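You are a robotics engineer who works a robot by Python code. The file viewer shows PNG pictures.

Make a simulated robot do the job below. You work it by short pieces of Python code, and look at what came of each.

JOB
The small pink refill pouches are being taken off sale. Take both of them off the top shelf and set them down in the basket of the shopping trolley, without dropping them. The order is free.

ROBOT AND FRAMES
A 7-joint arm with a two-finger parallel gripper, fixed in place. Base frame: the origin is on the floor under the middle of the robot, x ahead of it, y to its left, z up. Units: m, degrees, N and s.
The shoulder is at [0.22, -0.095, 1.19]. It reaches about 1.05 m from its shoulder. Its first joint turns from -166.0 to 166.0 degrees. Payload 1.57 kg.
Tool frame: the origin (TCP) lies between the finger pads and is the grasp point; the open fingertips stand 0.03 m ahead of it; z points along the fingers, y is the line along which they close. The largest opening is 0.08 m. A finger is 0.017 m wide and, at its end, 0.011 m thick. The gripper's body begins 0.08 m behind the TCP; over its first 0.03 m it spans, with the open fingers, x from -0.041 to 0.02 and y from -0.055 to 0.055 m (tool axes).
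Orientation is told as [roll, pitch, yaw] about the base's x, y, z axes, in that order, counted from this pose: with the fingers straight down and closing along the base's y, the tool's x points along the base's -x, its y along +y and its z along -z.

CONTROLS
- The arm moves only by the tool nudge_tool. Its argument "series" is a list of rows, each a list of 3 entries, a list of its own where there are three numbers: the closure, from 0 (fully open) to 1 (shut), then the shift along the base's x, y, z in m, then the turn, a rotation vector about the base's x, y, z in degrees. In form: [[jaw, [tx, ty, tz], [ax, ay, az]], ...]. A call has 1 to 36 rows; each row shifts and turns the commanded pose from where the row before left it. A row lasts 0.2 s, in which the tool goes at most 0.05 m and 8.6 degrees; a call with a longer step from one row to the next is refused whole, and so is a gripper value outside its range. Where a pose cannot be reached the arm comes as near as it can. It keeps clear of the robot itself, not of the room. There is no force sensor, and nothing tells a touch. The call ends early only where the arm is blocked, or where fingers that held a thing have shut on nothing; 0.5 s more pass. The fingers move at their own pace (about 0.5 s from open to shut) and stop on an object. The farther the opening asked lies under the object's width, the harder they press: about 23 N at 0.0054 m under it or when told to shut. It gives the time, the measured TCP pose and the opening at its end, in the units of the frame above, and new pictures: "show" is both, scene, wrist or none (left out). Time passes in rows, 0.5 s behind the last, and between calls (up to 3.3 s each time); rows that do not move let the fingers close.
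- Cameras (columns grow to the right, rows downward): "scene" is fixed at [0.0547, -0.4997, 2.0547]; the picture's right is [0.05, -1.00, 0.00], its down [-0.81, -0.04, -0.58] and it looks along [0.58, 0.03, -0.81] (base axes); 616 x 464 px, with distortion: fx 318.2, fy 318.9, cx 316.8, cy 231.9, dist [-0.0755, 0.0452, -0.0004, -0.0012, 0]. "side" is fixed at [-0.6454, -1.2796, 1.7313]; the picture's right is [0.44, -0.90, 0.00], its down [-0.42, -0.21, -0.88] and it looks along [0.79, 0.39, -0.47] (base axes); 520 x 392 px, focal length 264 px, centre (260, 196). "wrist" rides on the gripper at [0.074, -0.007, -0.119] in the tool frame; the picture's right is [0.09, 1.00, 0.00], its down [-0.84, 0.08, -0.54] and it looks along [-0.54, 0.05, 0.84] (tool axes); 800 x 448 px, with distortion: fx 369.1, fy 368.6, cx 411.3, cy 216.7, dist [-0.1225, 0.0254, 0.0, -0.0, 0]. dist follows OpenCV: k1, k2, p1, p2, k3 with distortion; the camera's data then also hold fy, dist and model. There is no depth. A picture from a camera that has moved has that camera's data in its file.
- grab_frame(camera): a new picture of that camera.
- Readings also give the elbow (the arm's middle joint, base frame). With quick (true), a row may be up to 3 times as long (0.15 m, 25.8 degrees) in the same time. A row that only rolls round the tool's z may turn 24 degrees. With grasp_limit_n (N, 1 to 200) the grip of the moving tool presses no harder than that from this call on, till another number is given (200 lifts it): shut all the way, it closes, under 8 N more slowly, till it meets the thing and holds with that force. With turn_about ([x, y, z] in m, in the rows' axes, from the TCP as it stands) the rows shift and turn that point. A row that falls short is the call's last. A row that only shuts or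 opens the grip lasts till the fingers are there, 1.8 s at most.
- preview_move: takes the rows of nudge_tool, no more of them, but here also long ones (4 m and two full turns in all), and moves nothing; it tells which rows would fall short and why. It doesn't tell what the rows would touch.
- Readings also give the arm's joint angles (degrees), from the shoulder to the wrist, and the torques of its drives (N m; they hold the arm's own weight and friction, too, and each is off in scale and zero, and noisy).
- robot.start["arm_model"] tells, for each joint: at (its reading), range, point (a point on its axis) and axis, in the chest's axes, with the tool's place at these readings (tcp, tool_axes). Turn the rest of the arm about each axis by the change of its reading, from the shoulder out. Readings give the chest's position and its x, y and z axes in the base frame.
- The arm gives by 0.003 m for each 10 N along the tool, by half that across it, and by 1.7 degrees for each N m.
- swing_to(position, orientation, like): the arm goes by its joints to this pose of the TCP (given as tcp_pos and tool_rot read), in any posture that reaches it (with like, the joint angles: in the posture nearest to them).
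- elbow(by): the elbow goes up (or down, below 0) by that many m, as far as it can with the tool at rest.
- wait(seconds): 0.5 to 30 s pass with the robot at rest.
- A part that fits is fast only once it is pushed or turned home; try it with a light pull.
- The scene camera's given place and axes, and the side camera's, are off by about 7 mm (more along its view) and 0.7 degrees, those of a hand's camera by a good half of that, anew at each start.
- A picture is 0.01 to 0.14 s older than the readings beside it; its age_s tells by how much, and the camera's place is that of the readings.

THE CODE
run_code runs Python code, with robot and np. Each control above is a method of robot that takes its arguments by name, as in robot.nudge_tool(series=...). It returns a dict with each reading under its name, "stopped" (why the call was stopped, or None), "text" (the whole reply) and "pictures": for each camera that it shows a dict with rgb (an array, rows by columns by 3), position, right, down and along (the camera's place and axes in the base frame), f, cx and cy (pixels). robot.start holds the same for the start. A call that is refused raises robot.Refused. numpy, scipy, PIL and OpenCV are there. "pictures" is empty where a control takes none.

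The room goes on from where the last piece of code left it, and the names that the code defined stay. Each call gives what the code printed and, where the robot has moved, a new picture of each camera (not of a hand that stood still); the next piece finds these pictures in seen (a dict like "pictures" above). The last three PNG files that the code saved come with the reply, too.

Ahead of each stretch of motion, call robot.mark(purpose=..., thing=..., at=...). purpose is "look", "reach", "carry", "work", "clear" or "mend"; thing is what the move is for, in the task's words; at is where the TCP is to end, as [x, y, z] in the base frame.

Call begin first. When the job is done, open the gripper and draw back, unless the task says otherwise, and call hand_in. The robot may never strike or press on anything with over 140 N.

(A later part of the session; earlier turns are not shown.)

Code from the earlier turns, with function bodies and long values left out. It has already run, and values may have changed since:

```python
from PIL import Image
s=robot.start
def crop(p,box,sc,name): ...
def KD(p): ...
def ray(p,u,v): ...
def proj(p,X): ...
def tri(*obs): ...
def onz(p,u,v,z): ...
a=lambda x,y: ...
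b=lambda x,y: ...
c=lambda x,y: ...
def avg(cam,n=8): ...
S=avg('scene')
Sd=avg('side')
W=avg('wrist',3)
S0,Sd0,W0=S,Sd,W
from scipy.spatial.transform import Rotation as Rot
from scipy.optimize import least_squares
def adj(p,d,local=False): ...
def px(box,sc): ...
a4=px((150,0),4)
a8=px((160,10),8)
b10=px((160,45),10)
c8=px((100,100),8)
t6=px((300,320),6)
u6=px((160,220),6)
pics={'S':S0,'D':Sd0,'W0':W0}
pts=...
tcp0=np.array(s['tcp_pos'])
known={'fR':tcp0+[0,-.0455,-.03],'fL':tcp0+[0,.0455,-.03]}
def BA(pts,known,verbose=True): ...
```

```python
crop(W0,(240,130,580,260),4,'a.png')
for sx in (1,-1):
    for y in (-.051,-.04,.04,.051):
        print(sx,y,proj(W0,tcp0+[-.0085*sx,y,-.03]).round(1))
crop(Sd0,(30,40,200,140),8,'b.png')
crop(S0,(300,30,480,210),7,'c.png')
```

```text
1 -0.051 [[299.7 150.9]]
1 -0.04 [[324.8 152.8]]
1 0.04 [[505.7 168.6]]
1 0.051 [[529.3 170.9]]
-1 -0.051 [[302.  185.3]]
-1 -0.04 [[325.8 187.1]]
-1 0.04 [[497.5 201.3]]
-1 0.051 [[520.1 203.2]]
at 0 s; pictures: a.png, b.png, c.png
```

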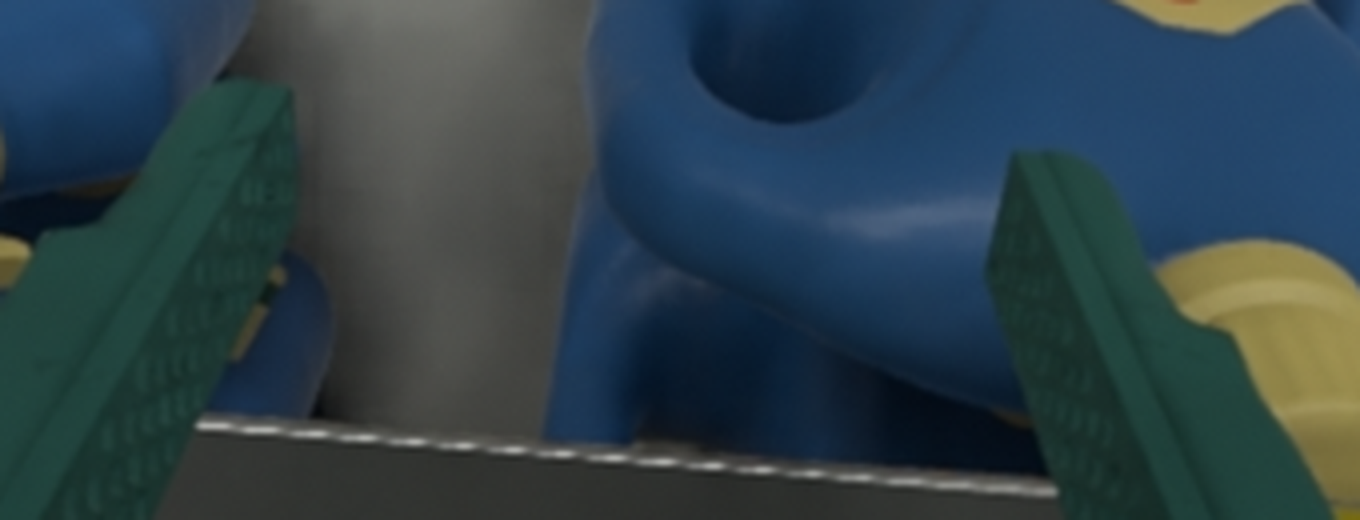

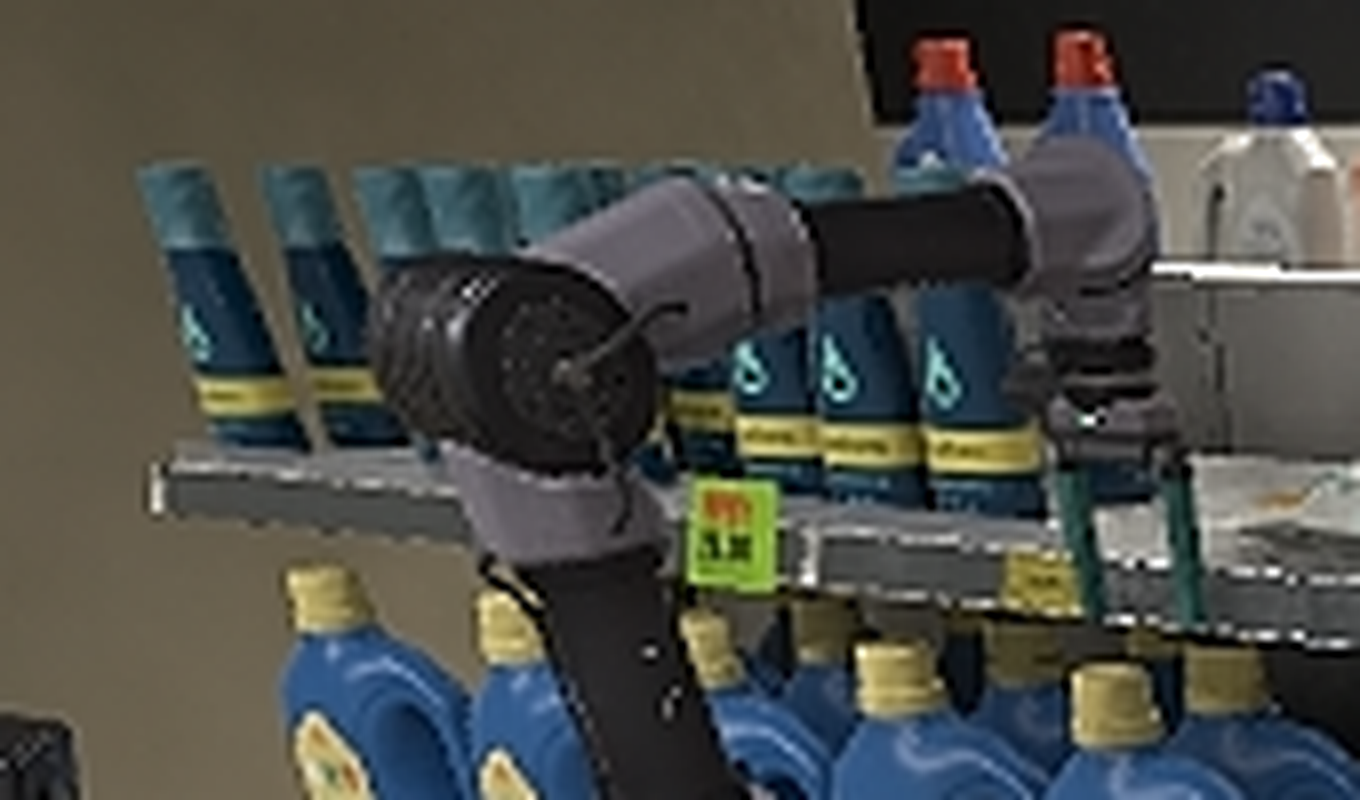

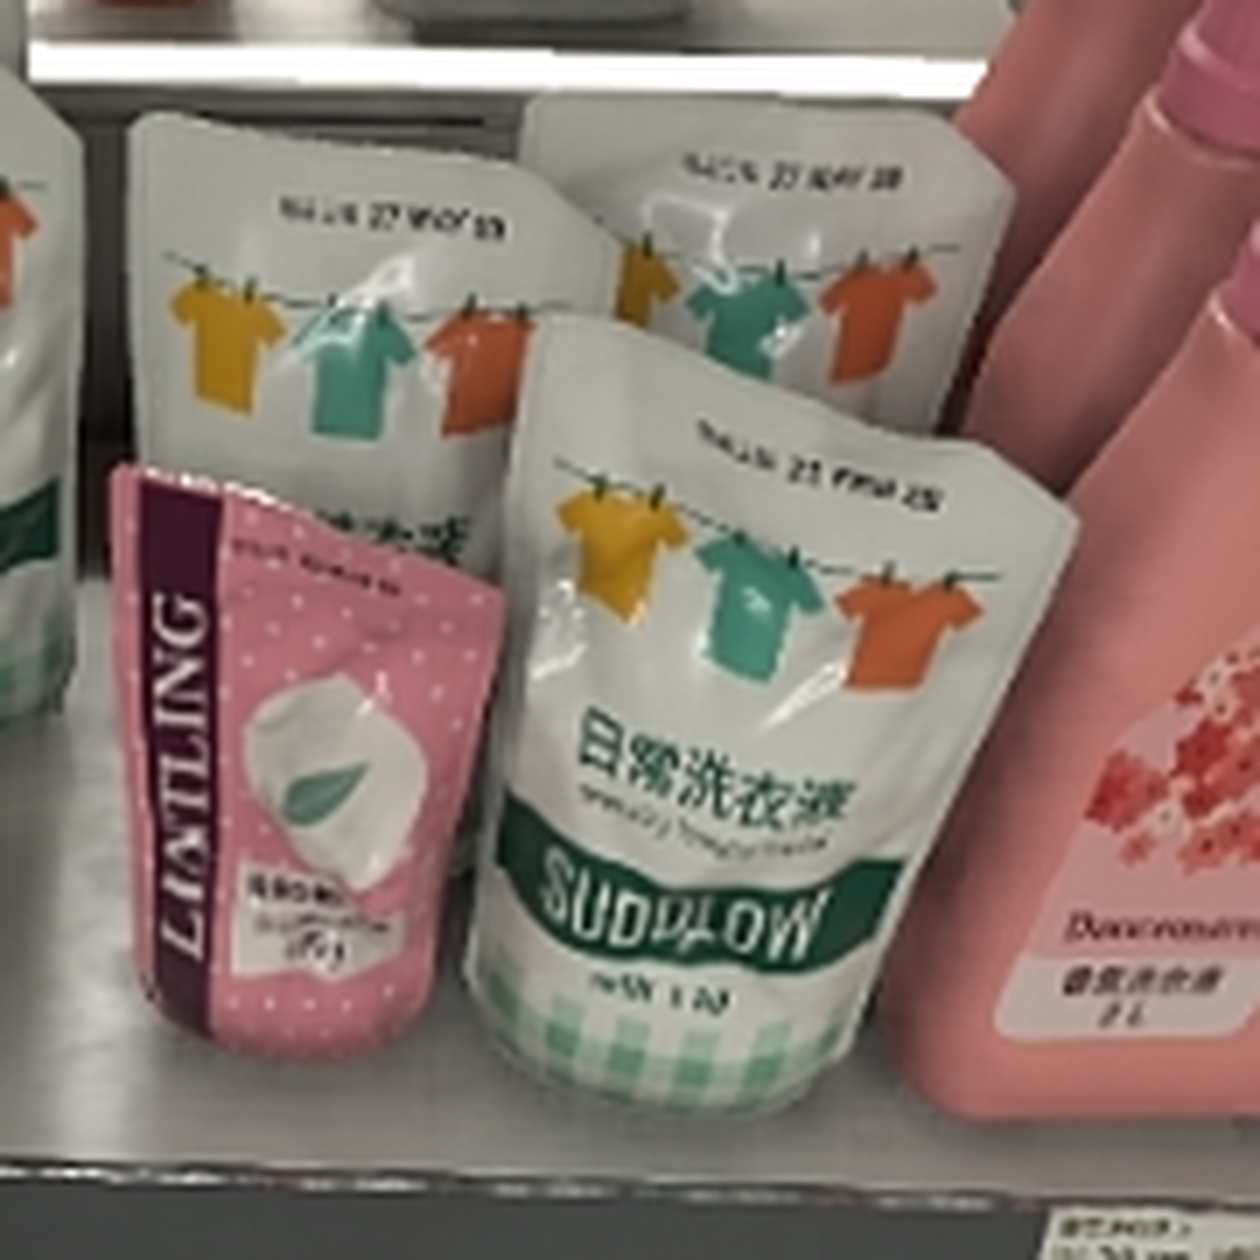

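```python
del pts['fR']['W0'],pts['fL']['W0'],pts['tag2BL']
w4=px((240,130),4)
pts['pR']={'W0':w4(295,143)};pts['pL']={'W0':w4(1000,212)}
known['pR']=tcp0+[0,-.04,-.03];known['pL']=tcp0+[0,.04,-.03]
cal,C,X=BA(pts,known)
Sc,Dc=C['S'],C['D']
c5=px((0,0),5);b8=px((30,40),8);c7=px((300,30),7)
print('blue1 top',tri((Sc,*c5(212,420)),(Dc,*b8(930,167))))
for n,uv in {'b1':c5(212,420),'b2':c5(372,265),'b3':c5(243,130)}.items(): print(n,onz(Sc,*uv,1.70))
zs=1.445
for n,uv in {'backL':a8(318,755),'backM':a8(430,750),'backR':a8(527,700),'wall':a8(600,655),'frontL':c7(145,995),'frontM':c7(290,1060),'frontR':c7(425,1010),'midbig front':a8(1030,1010),'midbigL':a8(845,950),'lyingTL':a4(150,705),'lyingBR':a4(560,725),'bigR L':c7(465,985),'bigR M':c7(640,1110)}.items(): print(n,onz(Sc,*uv,zs))
for n,uv in {'behindTL':c7(130,120),'behindTR':c7(525,162),'rightTL':c7(535,312),'midTL':a8(700,205),'midTR':a8(1100,212),'mid2TL':a8(650,85)}.items(): print(n,onz(Sc,*uv,1.722))
for n,uv in {'bTR':a8(410,97),'bTmid':a8(260,135),'bTL':a8(145,165),'fTL':c7(110,467),'fTm':c7(300,505),'fT2':c7(410,550)}.items(): print(n,onz(Sc,*uv,1.673))
am=s['arm_model'];CH=np.array(s['chest position']);CA=np.array(s['chest axes']).T
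AX=np.array(am['axis']);AX/=np.linalg.norm(AX,axis=1)[:,None];PT=np.array(am['point']);Q0=np.array(am['at']);RG=np.array(am['range'])
def fk(q):
    R=np.eye(3);t=np.zeros(3);ps=[]
    for i in range(7):
        ps.append(CH+CA@(R@PT[i]+t))
        Ri=Rot.from_rotvec(AX[i]*np.radians(q[i]-Q0[i])).as_matrix()
        t=R@(PT[i]-Ri@PT[i])+t;R=R@Ri
    return CH+CA@(R@am['tcp']+t),CA@R@np.array(am['tool_axes']).T,np.array(ps)
print(fk(Q0))
```

```text
fR [ 0.5297 -0.1958  1.4207] {'S': [0.1, -0.1], 'D': [0.0, -0.1]}
fL [ 0.5304 -0.1054  1.4202] {'S': [0.0, -0.0], 'D': [-0.0, -0.4]}
tagTL [ 0.5949 -0.3204  1.4477] {'S': [-0.2, 0.0], 'D': [0.2, 0.2], 'W0': [-0.2, 0.1]}
tagBL [ 0.5801 -0.3206  1.4082] {'S': [0.0, 0.0], 'D': [-0.2, 0.2], 'W0': [-0.1, 0.2]}
tagTR [ 0.5948 -0.4114  1.4479] {'S': [0.1, -0.1], 'D': [-0.2, 0.1]}
tagBR [ 0.5816 -0.4113  1.4075] {'S': [0.0, -0.0], 'D': [-0.1, 0.0]}
tag2TL [0.5921 0.0308 1.4529] {'S': [-0.0, 0.1], 'W0': [-0.1, 0.2]}
fTL [ 0.6929 -0.4605  1.6726] {'S': [0.0, -0.0], 'D': [-0.1, 0.1]}
fTR [ 0.6623 -0.5822  1.6514] {'S': [-0.1, 0.1], 'D': [0.3, -0.3]}
bTR [ 1.0837 -0.1253  1.6719] {'S': [0.0, -0.0], 'D': [-0.1, 0.0]}
bTL [ 1.0223 -0.0171  1.6483] {'S': [-0.1, 0.1], 'D': [0.6, -0.3]}
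bLabTL [ 1.0065 -0.0612  1.5898] {'S': [0.0, -0.0], 'D': [-0.0, 0.0]}
bLabTR [ 1.0604 -0.1091  1.5894] {'S': [-0.1, 0.1], 'D': [0.3, -0.2]}
bBar [ 1.0032 -0.1053  1.4915] {'S': [0.1, -0.1], 'D': [-0.2, 0.1]}
shirtO [ 0.6323 -0.6983  1.6628] {'S': [0.1, -0.1], 'D': [-0.2, 0.2]}
shirtY [ 0.6694 -0.616   1.6643] {'S': [0.0, -0.0], 'D': [-0.1, 0.1]}
shirtY2 [ 0.8562 -0.3154  1.6614] {'S': [0.1, -0.1], 'D': [-0.3, 0.2]}
railF0 [ 0.3681 -0.5538  0.8604] {'S': [-0.2, 0.2], 'D': [0.8, -0.2]}
railF1 [ 0.4338 -1.2721  0.9199] {'S': [-0.0, 0.0], 'D': [0.1, -0.0]}
cornF [ 0.3172 -0.512   0.8617] {'S': [-0.0, 0.0], 'D': [0.0, -0.0]}
cornN [ 0.0489 -0.5124  0.8561] {'S': [0.1, -0.1], 'D': [-0.2, 0.0]}
pR [ 0.5304 -0.193   1.4214] {'W0': [0.4, 0.1]}
pL [ 0.5315 -0.1115  1.4214] {'W0': [0.1, -0.2]}
[-0.  -0.4 -0.1 -0.  -1.   0.   0.1  0.1  0.3 -0.1  0.9 -0.2  1.4  0.8
 -0.7 -0.2  0.1 -0. ]
blue1 top (array([0.6673, 0.1266, 1.7054]), [0.0008, 0.0008])
b1 [0.6773 0.1357 1.7   ]
b2 [0.8196 0.1392 1.7   ]
b3 [0.9625 0.2828 1.7   ]
backL [ 1.0087 -0.0422  1.445 ]
backM [ 1.0133 -0.09    1.445 ]
backR [ 1.0523 -0.1232  1.445 ]
wall [ 1.0888 -0.1477  1.445 ]
frontL [ 0.6953 -0.4702  1.445 ]
frontM [ 0.6627 -0.5272  1.445 ]
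frontR [ 0.6924 -0.5796  1.445 ]
midbig front [ 0.8467 -0.3658  1.445 ]
midbigL [ 0.8809 -0.2895  1.445 ]
lyingTL [ 0.6645 -0.1047  1.445 ]
lyingBR [ 0.6568 -0.3897  1.445 ]
bigR L [ 0.7072 -0.5957  1.445 ]
bigR M [ 0.6434 -0.6591  1.445 ]
behindTL [ 0.8153 -0.4595  1.722 ]
behindTR [ 0.7924 -0.5872  1.722 ]
rightTL [ 0.6979 -0.5845  1.722 ]
midTL [ 0.8713 -0.2841  1.722 ]
midTR [ 0.8695 -0.4061  1.722 ]
mid2TL [ 0.9602 -0.2508  1.722 ]
bTR [ 1.0805 -0.1264  1.673 ]
bTmid [ 1.0465 -0.0795  1.673 ]
bTL [ 1.0206 -0.0449  1.673 ]
fTL [ 0.6901 -0.4594  1.673 ]
fTm [ 0.672  -0.5183  1.673 ]
fT2 [ 0.6499 -0.5511  1.673 ]
(array([ 0.52828361, -0.15005738,  1.45239437]), array([[-1.00000035e+00, -4.20000000e-07, -2.00000000e-04],
       [ 3.00000000e-07,  1.00000036e+00,  0.00000000e+00],
       [ 2.00000000e-04,  0.00000000e+00, -1.00000071e+00]]), array([[ 0.21959549, -0.09371042,  1.04104391],
       [ 0.21960049, -0.09370042,  1.19104404],
       [ 0.18668876, -0.09217608,  1.3171681 ],
       [ 0.14890198, -0.09435884,  1.6217935 ],
       [ 0.26913376, -0.11268608,  1.66709838],
       [ 0.52834111, -0.14999238,  1.67739456],
       [ 0.52839211, -0.15005038,  1.60739443]]))
at 0 s; pictures: none, as the robot has not moved
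```

```python
def onplane(p,u,v,ax,val):
    o,d=ray(p,u,v);return (o+d*(val-o[ax])/d[ax]).round(3)
for uv in [(75,300),(110,420),(130,515),(150,620)]: print('near front',uv,[onplane(Dc,*u6(*uv),1,y) for y in (-.52,-.54,-.56)])
for uv in [(310,195),(340,275),(360,360),(380,430)]: print('far front',uv,[onplane(Dc,*u6(*uv),1,y) for y in (-.52,-.54,-.56)])
for uv in [(150,620),(300,725),(545,880),(750,1025)]: print('near bottom edge',uv,[onplane(Dc,*u6(*uv),0,x) for x in (-.03,0,.03,.05)])
print(tri((Sc,*t6(1335,190)),(Dc,*u6(1195,345))))
print(tri((Sc,*t6(1240,243)),(Dc,*u6(1165,465))))
print(tri((Sc,*t6(1155,290)),(Dc,*u6(1140,570))))
print(tri((Sc,*t6(1085,318)),(Dc,*u6(1110,660))))
print(onplane(Dc,*u6(1060,748),1,-1.272),onplane(Dc,*u6(105,320),1,-.554))
g=Sd0['rgb'].astype(float);g=np.clip((g-35)*2.6,0,255).astype(np.uint8)
crop({'rgb':g},(165,225,305,365),9,'a.png')
g=S0['rgb'].astype(float);g=np.clip((g-35)*2.6,0,255).astype(np.uint8)
crop({'rgb':g},(310,330,530,464),7,'b.png')
```

```text
near front (75, 300) [array([ 0.002, -0.52 ,  0.863]), array([-0.015, -0.54 ,  0.886]), array([-0.032, -0.56 ,  0.909])]
near front (110, 420) [array([ 0.012, -0.52 ,  0.725]), array([-0.005, -0.54 ,  0.751]), array([-0.022, -0.56 ,  0.778])]
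near front (130, 515) [array([ 0.013, -0.52 ,  0.611]), array([-0.004, -0.54 ,  0.641]), array([-0.021, -0.56 ,  0.67 ])]
near front (150, 620) [array([ 0.013, -0.52 ,  0.477]), array([-0.005, -0.54 ,  0.51 ]), array([-0.022, -0.56 ,  0.543])]
far front (310, 195) [array([ 0.293, -0.52 ,  0.747]), array([ 0.268, -0.54 ,  0.773]), array([ 0.243, -0.56 ,  0.799])]
far front (340, 275) [array([ 0.326, -0.52 ,  0.62 ]), array([ 0.301, -0.54 ,  0.649]), array([ 0.275, -0.56 ,  0.678])]
far front (360, 360) [array([ 0.346, -0.52 ,  0.486]), array([ 0.32 , -0.54 ,  0.519]), array([ 0.294, -0.56 ,  0.552])]
far front (380, 430) [array([ 0.37, -0.52,  0.36]), array([ 0.343, -0.54 ,  0.396]), array([ 0.317, -0.56 ,  0.432])]
near bottom edge (150, 620) [array([-0.03 , -0.569,  0.559]), array([ 0.   , -0.535,  0.502]), array([ 0.03 , -0.5  ,  0.444]), array([ 0.05 , -0.477,  0.406])]
near bottom edge (300, 725) [array([-0.03 , -0.716,  0.518]), array([ 0.   , -0.688,  0.459]), array([ 0.03 , -0.661,  0.4  ]), array([ 0.05 , -0.642,  0.36 ])]
near bottom edge (545, 880) [array([-0.03 , -0.938,  0.478]), array([ 0.   , -0.921,  0.417]), array([ 0.03 , -0.904,  0.356]), array([ 0.05 , -0.893,  0.315])]
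near bottom edge (750, 1025) [array([-0.03 , -1.107,  0.428]), array([-0.   , -1.099,  0.364]), array([ 0.03 , -1.09 ,  0.301]), array([ 0.05 , -1.085,  0.258])]
(array([ 0.4316, -1.2968,  0.7711]), [0.0038, 0.0038])
(array([ 0.4294, -1.2972,  0.6352]), [0.0021, 0.0021])
(array([ 0.4273, -1.2963,  0.5018]), [0.004, 0.004])
(array([ 0.4302, -1.2924,  0.3738]), [0.0002, 0.0002])
[-0.039 -1.272  0.882] [-0.004 -0.554  0.862]
at 0 s; pictures: a.png, b.png
```

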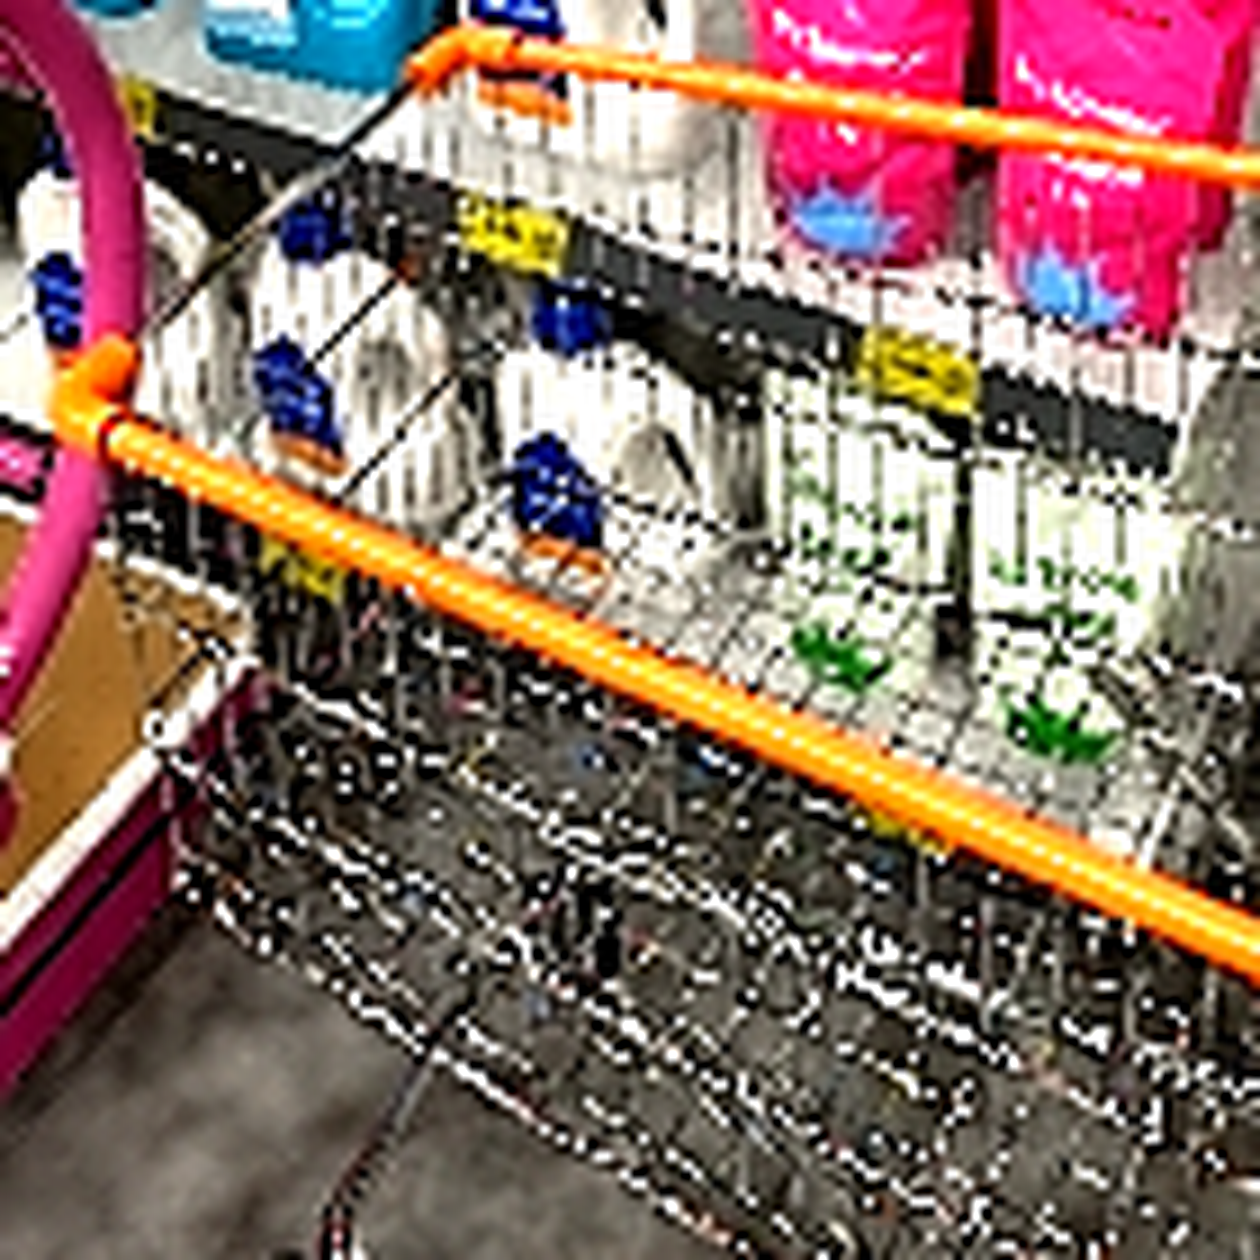

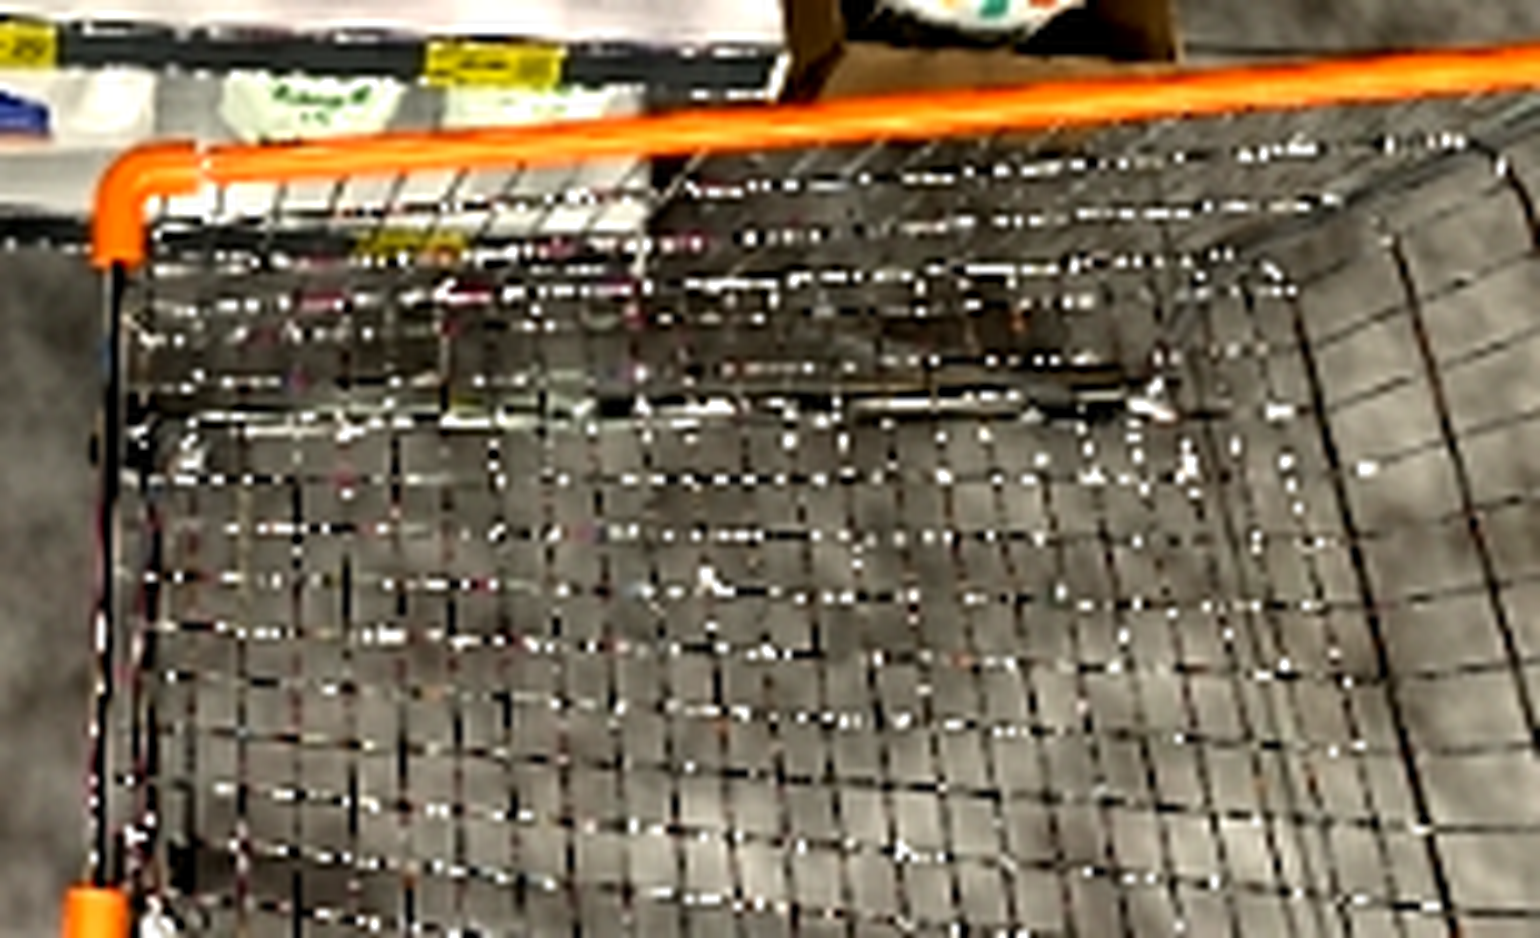

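```python
from scipy.interpolate import PchipInterpolator
R0=np.diag([-1.,1,-1])
def Rtool(psi,p,roll=0):
    psi,p=np.radians([psi,p])
    z=np.array([np.cos(p)*np.cos(psi),np.cos(p)*np.sin(psi),-np.sin(p)]);x=np.array([np.sin(p)*np.cos(psi),np.sin(p)*np.sin(psi),np.cos(p)])
    return np.stack([x,np.cross(z,x),z],1)@Rot.from_euler('z',roll,degrees=True).as_matrix()
def Rread(r): return Rot.from_euler('xyz',r['tool_rot'],degrees=True).as_matrix()@R0
# state: x,y,z,psi,pitch,jaw
cur=np.r_[tcp0,-180,90,0.]
def plan(vias,start=None,v=.042,w=7.8,ramp=3):
    V=np.array([cur if start is None else start]+[np.array(x,float) for x in vias])
    def cost(A,B): return max(np.linalg.norm(A[:3]-B[:3])/v,np.degrees(Rot.from_matrix(Rtool(*B[3:5])@Rtool(*A[3:5]).T).magnitude())/w,1e-6)
    t=np.r_[0,np.cumsum([cost(V[i],V[i+1]) for i in range(len(V)-1)])]
    f=PchipInterpolator(t,V);tt=np.linspace(0,t[-1],400);D=f(tt)
    L=np.r_[0,np.cumsum([cost(D[i],D[i+1]) for i in range(399)])]
    n=1
    while True:
        k=np.arange(n);sp=np.minimum(1,np.minimum(k+1,n-k)/ramp)
        if sp.sum()>=L[-1]:break
        n+=1
    Sx=f(np.interp(np.r_[0,np.cumsum(sp)]/sp.sum()*L[-1],L,tt))
    rows=[[float(np.clip(B[5],0,1)),(B[:3]-A[:3]).tolist(),Rot.from_matrix(Rtool(*B[3:5])@Rtool(*A[3:5]).T).as_rotvec(degrees=True).tolist()] for A,B in zip(Sx[:-1],Sx[1:])]
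    return rows,Sx
def longrows(vias,start=None):
    V=np.array([cur if start is None else start]+[np.array(x,float) for x in vias])
    return [[float(B[5]),(B[:3]-A[:3]).tolist(),Rot.from_matrix(Rtool(*B[3:5])@Rtool(*A[3:5]).T).as_rotvec(degrees=True).tolist()] for A,B in zip(V[:-1],V[1:])]
v1=[[.53,-.185,1.535,-165,80,0],[.60,-.31,1.625,-128,50,0],[.704,-.40,1.655,-100,25,0]]
rows,Sx=plan(v1);print(len(rows))
r=robot.preview_move(series=rows);print(r)
rest=[[.684,-.512,1.61,-100,25,0],[.675,-.50,1.65,-100,25,0],[.48,-.55,1.65,-100,25,0],[.25,-.72,1.45,-92,28,0],[.19,-.82,1.1,-90,33,0],[.19,-.86,.8,-90,33,0],[.19,-.87,.6,-90,33,0]]
r=robot.preview_move(series=longrows(v1+rest));print(r)
```

```text
16
{'stopped': None, 'text': 'would fall short: row 5, 7 (row 5: joint 6 at its end (1 is at the shoulder); short by 0.011 m and 3.0 degrees; another posture of the arm reaches the last pose)', 'would fall short': 'row 5, 7 (row 5: joint 6 at its end (1 is at the shoulder); short by 0.011 m and 3.0 degrees; another posture of the arm reaches the last pose)', 'pictures': {}}
{'stopped': None, 'text': 'would fall short: row 5, 9, 10 (row 5: joint 1 at its end (1 is at the shoulder); short by 0.023 m and 0.0 degrees; another posture of the arm reaches the last pose)', 'would fall short': 'row 5, 9, 10 (row 5: joint 1 at its end (1 is at the shoulder); short by 0.023 m and 0.0 degrees; another posture of the arm reaches the last pose)', 'pictures': {}}
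at 0 s; pictures: scene, wrist, side
```

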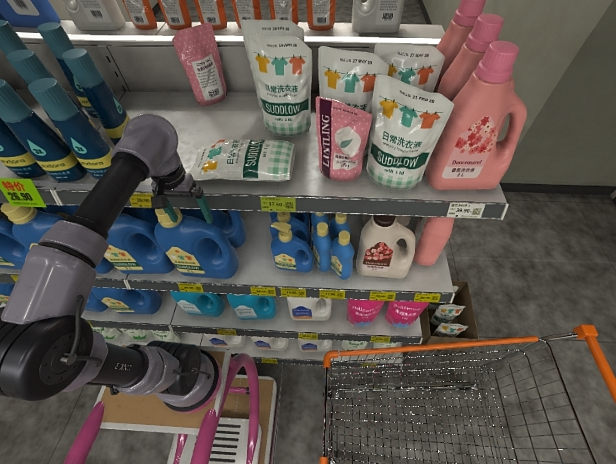

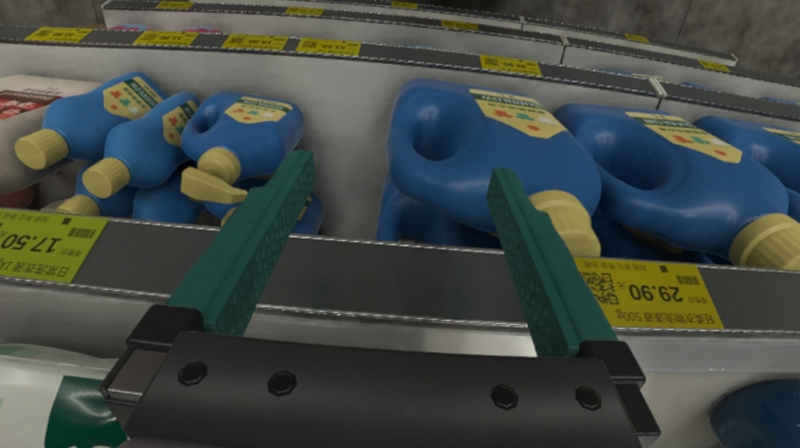

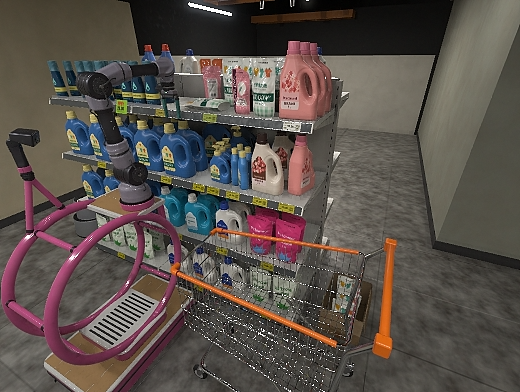

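```python
def fkJ(q):
    R=np.eye(3);t=np.zeros(3);ps=[];ax=[]
    for i in range(7):
        ps.append(CH+CA@(R@PT[i]+t));ax.append(CA@R@AX[i])
        Ri=Rot.from_rotvec(AX[i]*np.radians(q[i]-Q0[i])).as_matrix()
        t=R@(PT[i]-Ri@PT[i])+t;R=R@Ri
    p=CH+CA@(R@am['tcp']+t);ps=np.array(ps);ax=np.array(ax)
    return p,CA@R@np.array(am['tool_axes']).T,ps,ax,np.vstack([np.cross(ax,p-ps).T,ax.T])
def ik(q,pos,R):
    q=np.array(q,float)
    for i in range(40):
        p,Rc,ps,ax,J=fkJ(q);e=np.r_[pos-p,Rot.from_matrix(R@Rc.T).as_rotvec()]
        if np.linalg.norm(e)<1e-5:break
        dq=J.T@np.linalg.solve(J@J.T+1e-4*np.eye(6),e);dq*=min(1,.2/np.abs(dq).max())
        q=np.clip(q+np.degrees(dq),RG[:,0],RG[:,1])
    return q,np.linalg.norm(e),ps
def sim(Sx,q,every=1):
    for i,x in enumerate(Sx):
        q,e,ps=ik(q,x[:3],Rtool(*x[3:5]))
        if i%every==0 or i==len(Sx)-1: print(i,x[:5].round(2),q.round(0),'e%.3f'%e,'elb',ps[3].round(2),'wr',ps[5].round(3))
    return q
np.set_printoptions(suppress=True,linewidth=200)
v1=[[.535,-.18,1.535,-160,90,0],[.61,-.29,1.615,-122,60,0],[.704,-.40,1.655,-100,25,0]]
rows,Sx=plan(v1);print(len(rows),robot.preview_move(series=rows)['text'])
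q=sim(Sx,Q0)
r2,S2=plan(rest,start=Sx[-1]);q=sim(S2,q,2)
print(robot.preview_move(series=rows+longrows(rest,Sx[-1]))['text'])
```

```text
17 every row is in reach
0 [   0.53   -0.15    1.45 -180.     90.  ] [  3. -14.  -6. 102. -38. 112. -45.] e0.000 elb [ 0.15 -0.09  1.62] wr [ 0.531 -0.151  1.676]
1 [   0.53   -0.15    1.46 -177.53   90.  ] [  2. -14.  -6. 100. -40. 115. -49.] e0.000 elb [ 0.15 -0.1   1.62] wr [ 0.531 -0.154  1.688]
2 [   0.53   -0.16    1.49 -172.58   90.  ] [  2. -13.  -8.  96. -43. 120. -58.] e0.000 elb [ 0.16 -0.1   1.62] wr [ 0.531 -0.16   1.711]
3 [   0.53   -0.17    1.52 -165.16   90.  ] [  1. -12. -10.  90. -47. 127. -71.] e0.000 elb [ 0.17 -0.1   1.62] wr [ 0.533 -0.171  1.742]
4 [   0.54   -0.18    1.54 -157.75   89.85] [  0. -10. -12.  84. -51. 133. -84.] e0.000 elb [ 0.18 -0.1   1.63] wr [ 0.537 -0.184  1.766]
5 [   0.54   -0.2     1.56 -150.71   87.62] [  0.  -7. -14.  79. -58. 141. -99.] e0.000 elb [ 0.21 -0.1   1.63] wr [ 0.551 -0.195  1.784]
6 [   0.55   -0.22    1.57 -144.46   83.65] [   0.   -3.  -15.   73.  -68.  151. -116.] e0.000 elb [ 0.24 -0.1   1.63] wr [ 0.573 -0.202  1.796]
7 [   0.56   -0.23    1.58 -138.85   78.8 ] [   1.    1.  -16.   67.  -82.  161. -134.] e0.000 elb [ 0.27 -0.11  1.62] wr [ 0.598 -0.203  1.805]
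8 [   0.58   -0.25    1.59 -133.68   73.48] [ -41.   11.  -72.   62.  -81.  164. -155.] e0.000 elb [ 0.32 -0.06  1.62] wr [ 0.621 -0.202  1.809]
9 [   0.59   -0.26    1.6  -128.78   67.92] [ -34.   16.  -72.   57.  -82.  164. -165.] e0.000 elb [ 0.35 -0.05  1.61] wr [ 0.643 -0.199  1.811]
10 [   0.6    -0.28    1.61 -123.97   62.27] [ -29.   19.  -69.   54.  -80.  158. -169.] e0.000 elb [ 0.37 -0.05  1.6 ] wr [ 0.663 -0.196  1.81 ]
11 [   0.62   -0.3     1.62 -119.15   56.63] [ -26.   21.  -67.   51.  -77.  151. -169.] e0.000 elb [ 0.39 -0.05  1.59] wr [ 0.679 -0.193  1.808]
12 [   0.63   -0.32    1.63 -114.64   50.75] [ -23.   23.  -64.   49.  -75.  142. -167.] e0.000 elb [ 0.4  -0.06  1.59] wr [ 0.694 -0.191  1.803]
13 [   0.65   -0.34    1.64 -110.46   44.61] [ -21.   23.  -61.   48.  -73.  133. -163.] e0.000 elb [ 0.41 -0.06  1.58] wr [ 0.707 -0.19   1.795]
14 [   0.67   -0.36    1.64 -106.63   38.26] [ -20.   24.  -59.   49.  -71.  123. -159.] e0.000 elb [ 0.42 -0.06  1.58] wr [ 0.718 -0.191  1.783]
15 [   0.69   -0.38    1.65 -103.14   31.72] [ -19.   24.  -57.   51.  -71.  113. -154.] e0.000 elb [ 0.42 -0.06  1.58] wr [ 0.729 -0.193  1.768]
16 [   0.7    -0.39    1.65 -101.01   27.26] [ -19.   25.  -56.   52.  -71.  106. -150.] e0.000 elb [ 0.42 -0.06  1.58] wr [ 0.736 -0.197  1.756]
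17 [   0.7    -0.4     1.66 -100.     25.  ] [ -19.   25.  -56.   53.  -71.  103. -148.] e0.000 elb [ 0.42 -0.06  1.58] wr [ 0.739 -0.199  1.75 ]
0 [   0.7    -0.4     1.66 -100.     25.  ] [ -19.   25.  -56.   53.  -71.  103. -148.] e0.000 elb [ 0.42 -0.06  1.58] wr [ 0.739 -0.199  1.75 ]
2 [   0.7    -0.44    1.63 -100.     25.  ] [ -16.   24.  -54.   57.  -69.   97. -144.] e0.000 elb [ 0.42 -0.07  1.58] wr [ 0.736 -0.235  1.73 ]
4 [   0.69   -0.51    1.61 -100.     25.  ] [  -7.   24.  -51.   60.  -64.   86. -140.] e0.000 elb [ 0.42 -0.1   1.58] wr [ 0.721 -0.311  1.705]
6 [   0.64   -0.51    1.65 -100.     25.  ] [ -10.   18.  -54.   62.  -67.   88. -144.] e0.000 elb [ 0.38 -0.1   1.6 ] wr [ 0.673 -0.305  1.745]
8 [   0.56   -0.53    1.65 -100.     25.  ] [ -18.    7.  -57.   73.  -76.   85. -139.] e0.000 elb [ 0.3  -0.1   1.62] wr [ 0.593 -0.324  1.745]
10 [   0.48   -0.55    1.65 -100.     25.  ] [ -22.   -5.  -57.   81.  -88.   86. -138.] e0.000 elb [ 0.22 -0.13  1.63] wr [ 0.515 -0.349  1.745]
12 [  0.41  -0.59   1.63 -98.89  25.3 ] [ -20.  -15.  -56.   88.  -94.   83. -137.] e0.000 elb [ 0.15 -0.15  1.62] wr [ 0.44  -0.386  1.726]
14 [  0.35  -0.63   1.59 -96.77  25.92] [ -19.  -22.  -58.   95.  -97.   76. -134.] e0.000 elb [ 0.09 -0.17  1.6 ] wr [ 0.374 -0.426  1.687]
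16 [  0.3   -0.67   1.54 -94.46  26.71] [ -19.  -29.  -64.  100. -100.   68. -131.] e0.000 elb [ 0.05 -0.19  1.58] wr [ 0.317 -0.467  1.638]
18 [  0.26  -0.71   1.48 -92.48  27.61] [ -22.  -34.  -72.  104. -104.   61. -128.] e0.000 elb [ 0.02 -0.22  1.56] wr [ 0.27  -0.507  1.58 ]
20 [  0.24  -0.74   1.41 -91.51  28.75] [ -25.  -39.  -80.  107. -111.   55. -122.] e0.000 elb [-0.01 -0.24  1.53] wr [ 0.241 -0.542  1.514]
22 [  0.22  -0.77   1.33 -90.87  30.19] [ -29.  -44.  -89.  110. -119.   52. -116.] e0.000 elb [-0.02 -0.28  1.5 ] wr [ 0.219 -0.571  1.443]
24 [  0.2   -0.79   1.25 -90.4   31.58] [ -33.  -50.  -96.  111. -130.   51. -110.] e0.000 elb [-0.04 -0.31  1.47] wr [ 0.203 -0.596  1.37 ]
26 [  0.19  -0.81   1.17 -90.1   32.62] [ -36.  -57. -103.  111. -140.   51. -105.] e0.000 elb [-0.05 -0.35  1.42] wr [ 0.193 -0.616  1.293]
28 [  0.19  -0.82   1.09 -90.    33.  ] [ -40.  -65. -109.  110. -152.   53. -101.] e0.000 elb [-0.06 -0.38  1.36] wr [ 0.19  -0.633  1.214]
30 [  0.19  -0.84   1.01 -90.    33.  ] [ -43.  -74. -113.  107. -162.   54.  -98.] e0.000 elb [-0.07 -0.41  1.3 ] wr [ 0.19  -0.647  1.133]
32 [  0.19  -0.85   0.93 -90.    33.  ] [ -46.  -80. -120.  102. -164.   53.  -91.] e0.138 elb [-0.05 -0.43  1.25] wr [ 0.191 -0.657  1.052]
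34 [  0.19  -0.86   0.85 -90.    33.  ] [ -53.  -82. -132.   96. -164.   50.  -75.] e0.304 elb [-0.01 -0.46  1.23] wr [ 0.195 -0.663  0.971]
36 [  0.19  -0.86   0.76 -90.    33.  ] [ -66.  -83. -147.   88. -164.   48.  -50.] e0.464 elb [ 0.06 -0.5   1.21] wr [ 0.214 -0.669  0.897]
38 [  0.19  -0.87   0.68 -90.    33.  ] [ -70.  -84. -147.   79. -164.   46.  -39.] e0.576 elb [ 0.09 -0.51  1.2 ] wr [ 0.23  -0.718  0.906]
40 [  0.19  -0.87   0.61 -90.    33.  ] [ -73.  -84. -147.   73. -164.   44.  -29.] e0.739 elb [ 0.11 -0.52  1.2 ] wr [ 0.243 -0.75   0.922]
41 [  0.19  -0.87   0.6  -90.    33.  ] [ -73.  -84. -147.   71. -164.   43.  -27.] e0.776 elb [ 0.12 -0.52  1.2 ] wr [ 0.246 -0.755  0.925]
would fall short: row 23, 24 (row 23: joint 2, 5 at its end (1 is at the shoulder); short by 0.195 m and 1.0 degrees; another posture of the arm reaches the last pose)
at 0 s; pictures: scene, wrist, side
```

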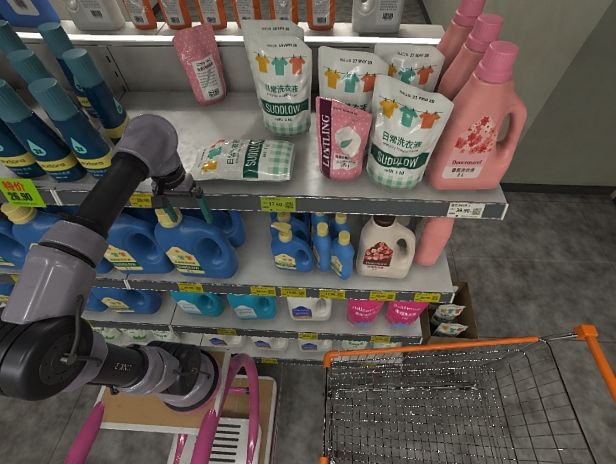

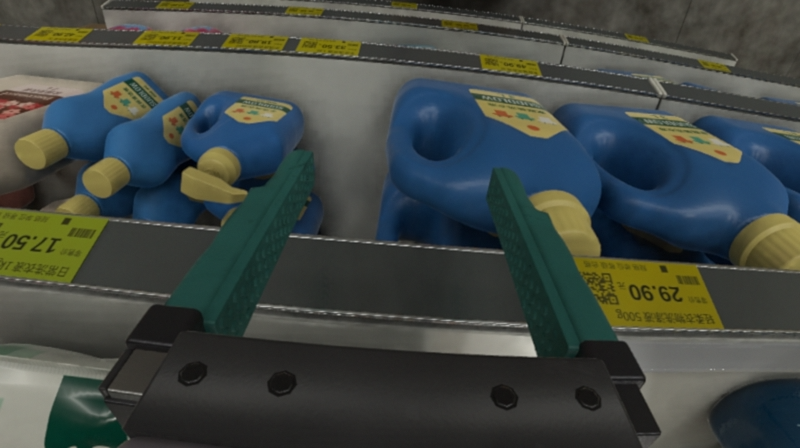

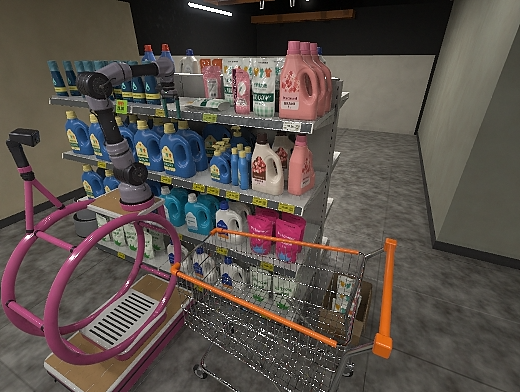

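```python
def Rtool(psi,p):
    psi,p=np.radians([psi,p])
    z=np.array([np.cos(p)*np.cos(psi),np.cos(p)*np.sin(psi),-np.sin(p)]);x=-np.array([np.sin(p)*np.cos(psi),np.sin(p)*np.sin(psi),np.cos(p)])
    return np.stack([x,np.cross(z,x),z],1)
cur=np.r_[tcp0,0,90,0.]
v1=[[.537,-.175,1.535,-18,87,0],[.625,-.28,1.615,-62,55,0],[.704,-.405,1.64,-100,33,0]]
rows,Sx=plan(v1);print(len(rows),robot.preview_move(series=rows)['text'])
q=sim(Sx,Q0,2)
rest=[[.686,-.505,1.605,-100,33,0],[.675,-.49,1.64,-100,33,0],[.53,-.56,1.645,-100,33,0],[.40,-.80,1.55,-96,34,0],[.24,-.93,1.32,-92,36,0],[.19,-.92,1.1,-92,38,0],[.19,-.88,.8,-92,40,0],[.19,-.87,.6,-92,41,0]]
r2,S2=plan(rest,start=Sx[-1]);q=sim(S2,q,2)
print(robot.preview_move(series=rows+longrows(rest,Sx[-1]))['text'])
```

```text
18 every row is in reach
0 [ 0.53 -0.15  1.45  0.   90.  ] [  3. -14.  -6. 102. -38. 112. -45.] e0.000 elb [ 0.15 -0.09  1.62] wr [ 0.531 -0.151  1.676]
2 [ 0.53 -0.16  1.49 -7.25 89.24] [  4. -13.  -6.  96. -42. 120. -43.] e0.000 elb [ 0.16 -0.09  1.62] wr [ 0.529 -0.159  1.714]
4 [  0.54  -0.18   1.54 -21.47  85.88] [  7. -11.  -6.  85. -47. 127. -37.] e0.000 elb [ 0.17 -0.09  1.63] wr [ 0.525 -0.175  1.769]
6 [  0.56  -0.21   1.57 -34.01  78.44] [  9. -10.  -6.  80. -47. 122. -24.] e0.000 elb [ 0.18 -0.09  1.63] wr [ 0.521 -0.181  1.794]
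8 [  0.58  -0.23   1.59 -45.08  68.88] [ 10.  -9.  -4.  78. -49. 114.  -9.] e0.000 elb [ 0.19 -0.09  1.63] wr [ 0.527 -0.176  1.804]
10 [  0.61  -0.26   1.61 -56.1   59.27] [ 11.  -7.  -1.  76. -54. 106.   6.] e0.000 elb [ 0.21 -0.09  1.63] wr [ 0.548 -0.168  1.802]
12 [  0.64  -0.3    1.62 -68.21  51.07] [ 12.  -2.   1.  72. -65. 105.  19.] e0.000 elb [ 0.24 -0.1   1.63] wr [ 0.585 -0.167  1.796]
14 [  0.66  -0.34   1.63 -80.75  43.54] [ 12.   5.   1.  66. -78. 109.  27.] e0.000 elb [ 0.29 -0.11  1.62] wr [ 0.637 -0.177  1.786]
16 [  0.69  -0.38   1.64 -93.53  36.42] [ 11.  14.  -2.  56. -91. 116.  30.] e0.000 elb [ 0.36 -0.12  1.6 ] wr [ 0.701 -0.201  1.772]
18 [   0.7    -0.4     1.64 -100.     33.  ] [ 10.  20.  -6.  49. -97. 120.  28.] e0.000 elb [ 0.4  -0.13  1.59] wr [ 0.737 -0.219  1.763]
0 [   0.7    -0.4     1.64 -100.     33.  ] [ 10.  20.  -6.  49. -97. 120.  28.] e0.000 elb [ 0.4  -0.13  1.59] wr [ 0.737 -0.219  1.763]
2 [   0.7    -0.44    1.62 -100.     33.  ] [ 15.  20.  -4.  52. -92. 114.  33.] e0.000 elb [ 0.4  -0.15  1.59] wr [ 0.734 -0.257  1.745]
4 [   0.68   -0.5     1.62 -100.     33.  ] [ 22.  20.  -3.  53. -87. 106.  34.] e0.000 elb [ 0.39 -0.17  1.59] wr [ 0.715 -0.314  1.739]
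6 [   0.62   -0.51    1.64 -100.     33.  ] [ 25.  13.  -3.  58. -85. 104.  32.] e0.000 elb [ 0.34 -0.16  1.6 ] wr [ 0.655 -0.321  1.766]
8 [   0.55   -0.55    1.64 -100.     33.  ] [ 33.   7.  -4.  66. -77.  93.  33.] e0.000 elb [ 0.3  -0.15  1.62] wr [ 0.582 -0.36   1.767]
10 [  0.49  -0.61   1.64 -99.64  33.08] [ 40.   6.  -8.  68. -68.  82.  31.] e0.000 elb [ 0.28 -0.15  1.62] wr [ 0.526 -0.42   1.761]
12 [  0.46  -0.68   1.61 -98.52  33.33] [ 48.  10. -10.  67. -57.  71.  27.] e0.000 elb [ 0.29 -0.18  1.61] wr [ 0.489 -0.492  1.738]
14 [  0.43  -0.75   1.58 -97.16  33.66] [ 56.  15. -11.  65. -47.  62.  23.] e0.000 elb [ 0.3  -0.22  1.6 ] wr [ 0.454 -0.562  1.708]
16 [  0.39  -0.81   1.54 -95.79  34.07] [ 64.  20. -10.  64. -38.  54.  19.] e0.000 elb [ 0.3  -0.26  1.59] wr [ 0.411 -0.623  1.669]
18 [  0.35  -0.86   1.49 -94.45  34.52] [ 72.  24.  -7.  66. -30.  45.  15.] e0.000 elb [ 0.28 -0.3   1.57] wr [ 0.361 -0.671  1.621]
20 [  0.3   -0.9    1.44 -93.2   35.01] [ 79.  28.  -4.  67. -24.  37.  11.] e0.000 elb [ 0.26 -0.33  1.56] wr [ 0.313 -0.711  1.565]
22 [  0.26  -0.92   1.37 -92.25  35.57] [ 85.  32.  -1.  70. -20.  28.   8.] e0.000 elb [ 0.24 -0.36  1.54] wr [ 0.269 -0.74   1.5  ]
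24 [  0.23  -0.93   1.29 -92.    36.24] [ 89.  35.   1.  76. -17.  18.   9.] e0.000 elb [ 0.22 -0.37  1.53] wr [ 0.237 -0.748  1.427]
26 [  0.21  -0.93   1.21 -92.    36.99] [ 91.  38.   1.  82. -15.   8.  11.] e0.000 elb [ 0.21 -0.39  1.51] wr [ 0.213 -0.747  1.35 ]
28 [  0.19  -0.92   1.13 -92.    37.72] [ 91.  43.  -1.  86. -13.  -1.  14.] e0.000 elb [ 0.21 -0.42  1.48] wr [ 0.198 -0.744  1.271]
30 [  0.19  -0.92   1.05 -92.    38.37] [ 90.  49.  -4.  88.  -9. -10.  17.] e0.000 elb [ 0.22 -0.45  1.45] wr [ 0.196 -0.739  1.191]
32 [  0.19  -0.9    0.97 -92.    38.95] [ 88.  56.  -6.  90.  -5. -19.  19.] e0.000 elb [ 0.23 -0.48  1.4 ] wr [ 0.196 -0.729  1.111]
34 [  0.19  -0.89   0.89 -92.    39.48] [ 87.  63.  -7.  89.  -1. -26.  20.] e0.000 elb [ 0.23 -0.5   1.35] wr [ 0.196 -0.717  1.031]
36 [  0.19  -0.88   0.81 -92.    39.96] [ 87.  72.  -8.  85.   2. -31.  20.] e0.000 elb [ 0.24 -0.52  1.29] wr [ 0.196 -0.708  0.951]
38 [  0.19  -0.87   0.72 -92.    40.41] [ 87.  82.  -8.  78.   4. -34.  21.] e0.000 elb [ 0.24 -0.53  1.21] wr [ 0.196 -0.704  0.87 ]
40 [  0.19  -0.87   0.64 -92.    40.82] [ 87.  93.  -8.  67.   6. -33.  20.] e0.000 elb [ 0.23 -0.53  1.13] wr [ 0.196 -0.701  0.788]
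42 [  0.19  -0.87   0.6  -92.    41.  ] [ 87.  98.  -8.  60.   6. -31.  20.] e0.000 elb [ 0.23 -0.52  1.09] wr [ 0.196 -0.7    0.748]
every row is in reach
at 0 s; pictures: scene, wrist, side
```

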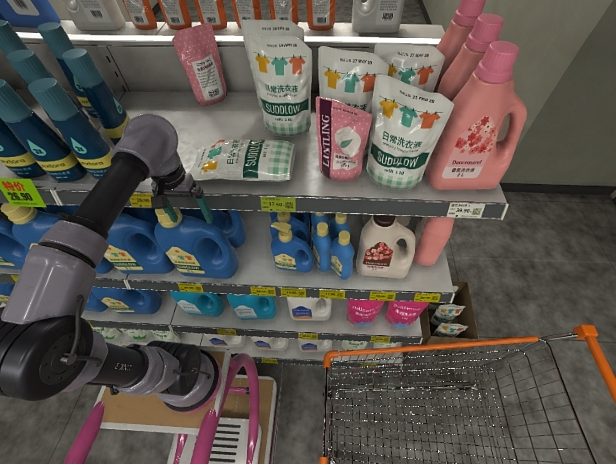

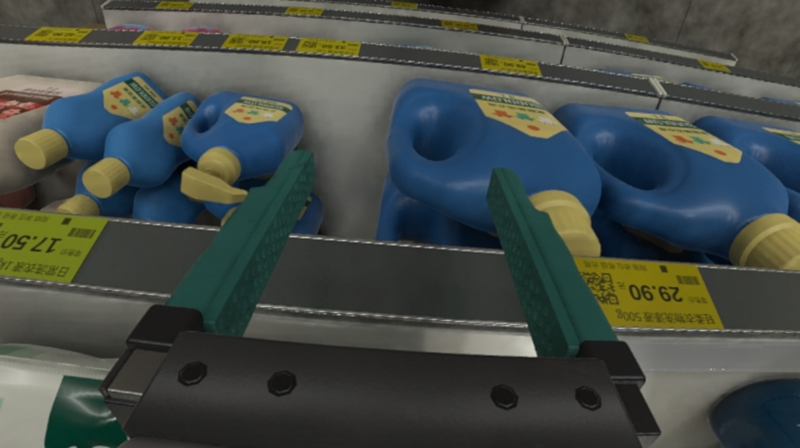

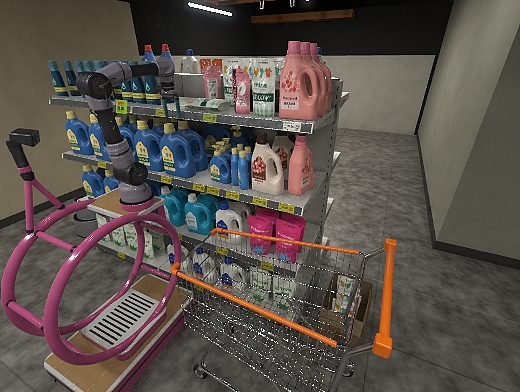

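```python
log=[]
def go(vias,extra=[],**kw):
    global cur,last
    g=kw.pop('grasp_limit_n',None)
    rows,Sx=plan(vias,**kw)
    rows=rows+[[j,[0,0,0],[0,0,0]] for j in extra]
    pv=robot.preview_move(series=rows)['text']
    assert 'every row' in pv,pv
    r=robot.nudge_tool(series=rows,**({'grasp_limit_n':g} if g else {}))
    cur=Sx[-1].copy()
    if extra: cur[5]=extra[-1]
    last=r;log.append((cur.copy(),r))
    print(len(rows),'rows;',r['text'])
    print('err',(np.array(r['tcp_pos'])-cur[:3]).round(4),Rot.from_matrix(Rread(r)@Rtool(*cur[3:5]).T).as_rotvec(degrees=True).round(2))
    return r
robot.mark(purpose='reach',thing='front small pink refill pouch',at=[.686,-.505,1.605])
v1[-1]=[.704,-.395,1.635,-100,33,0]
r=go(v1)
S1,D1,W1=avg('scene',4),avg('side',4),avg('wrist',3)
Image.fromarray(W1['rgb'][::-1,::-1]).resize((1600,896),Image.LANCZOS).save('a.png')
crop(S1,(160,20,420,210),5,'b.png')
```

```text
18 rows; time_s: 4.8
tcp_pos: [0.7014, -0.3963, 1.6347]
tool_rot: [0.0, -56.8, -99.9]
width: 0.0799
joint angles: [9.1, 18.3, -5.6, 52.0, -96.5, 120.3, 30.1]
joint torques: [-0.28, -21.52, -0.52, -9.3, -0.76, -0.64, 0.07]
elbow: [0.3883, -0.1284, 1.5907]
joints allow a turn about the tool's z of: [140.0, -200.0]
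chest position: [0.2207, 0.0004, 1.1903]
chest axes: [[1.0, 0.0, -0.0009], [0.0, 1.0, 0.0008], [0.0009, -0.0008, 1.0]]
err [-0.0026 -0.0013 -0.0003] [ 0.2  -0.03  0.1 ]
at 5 s; pictures: scene, wrist, side, a.png, b.png
```

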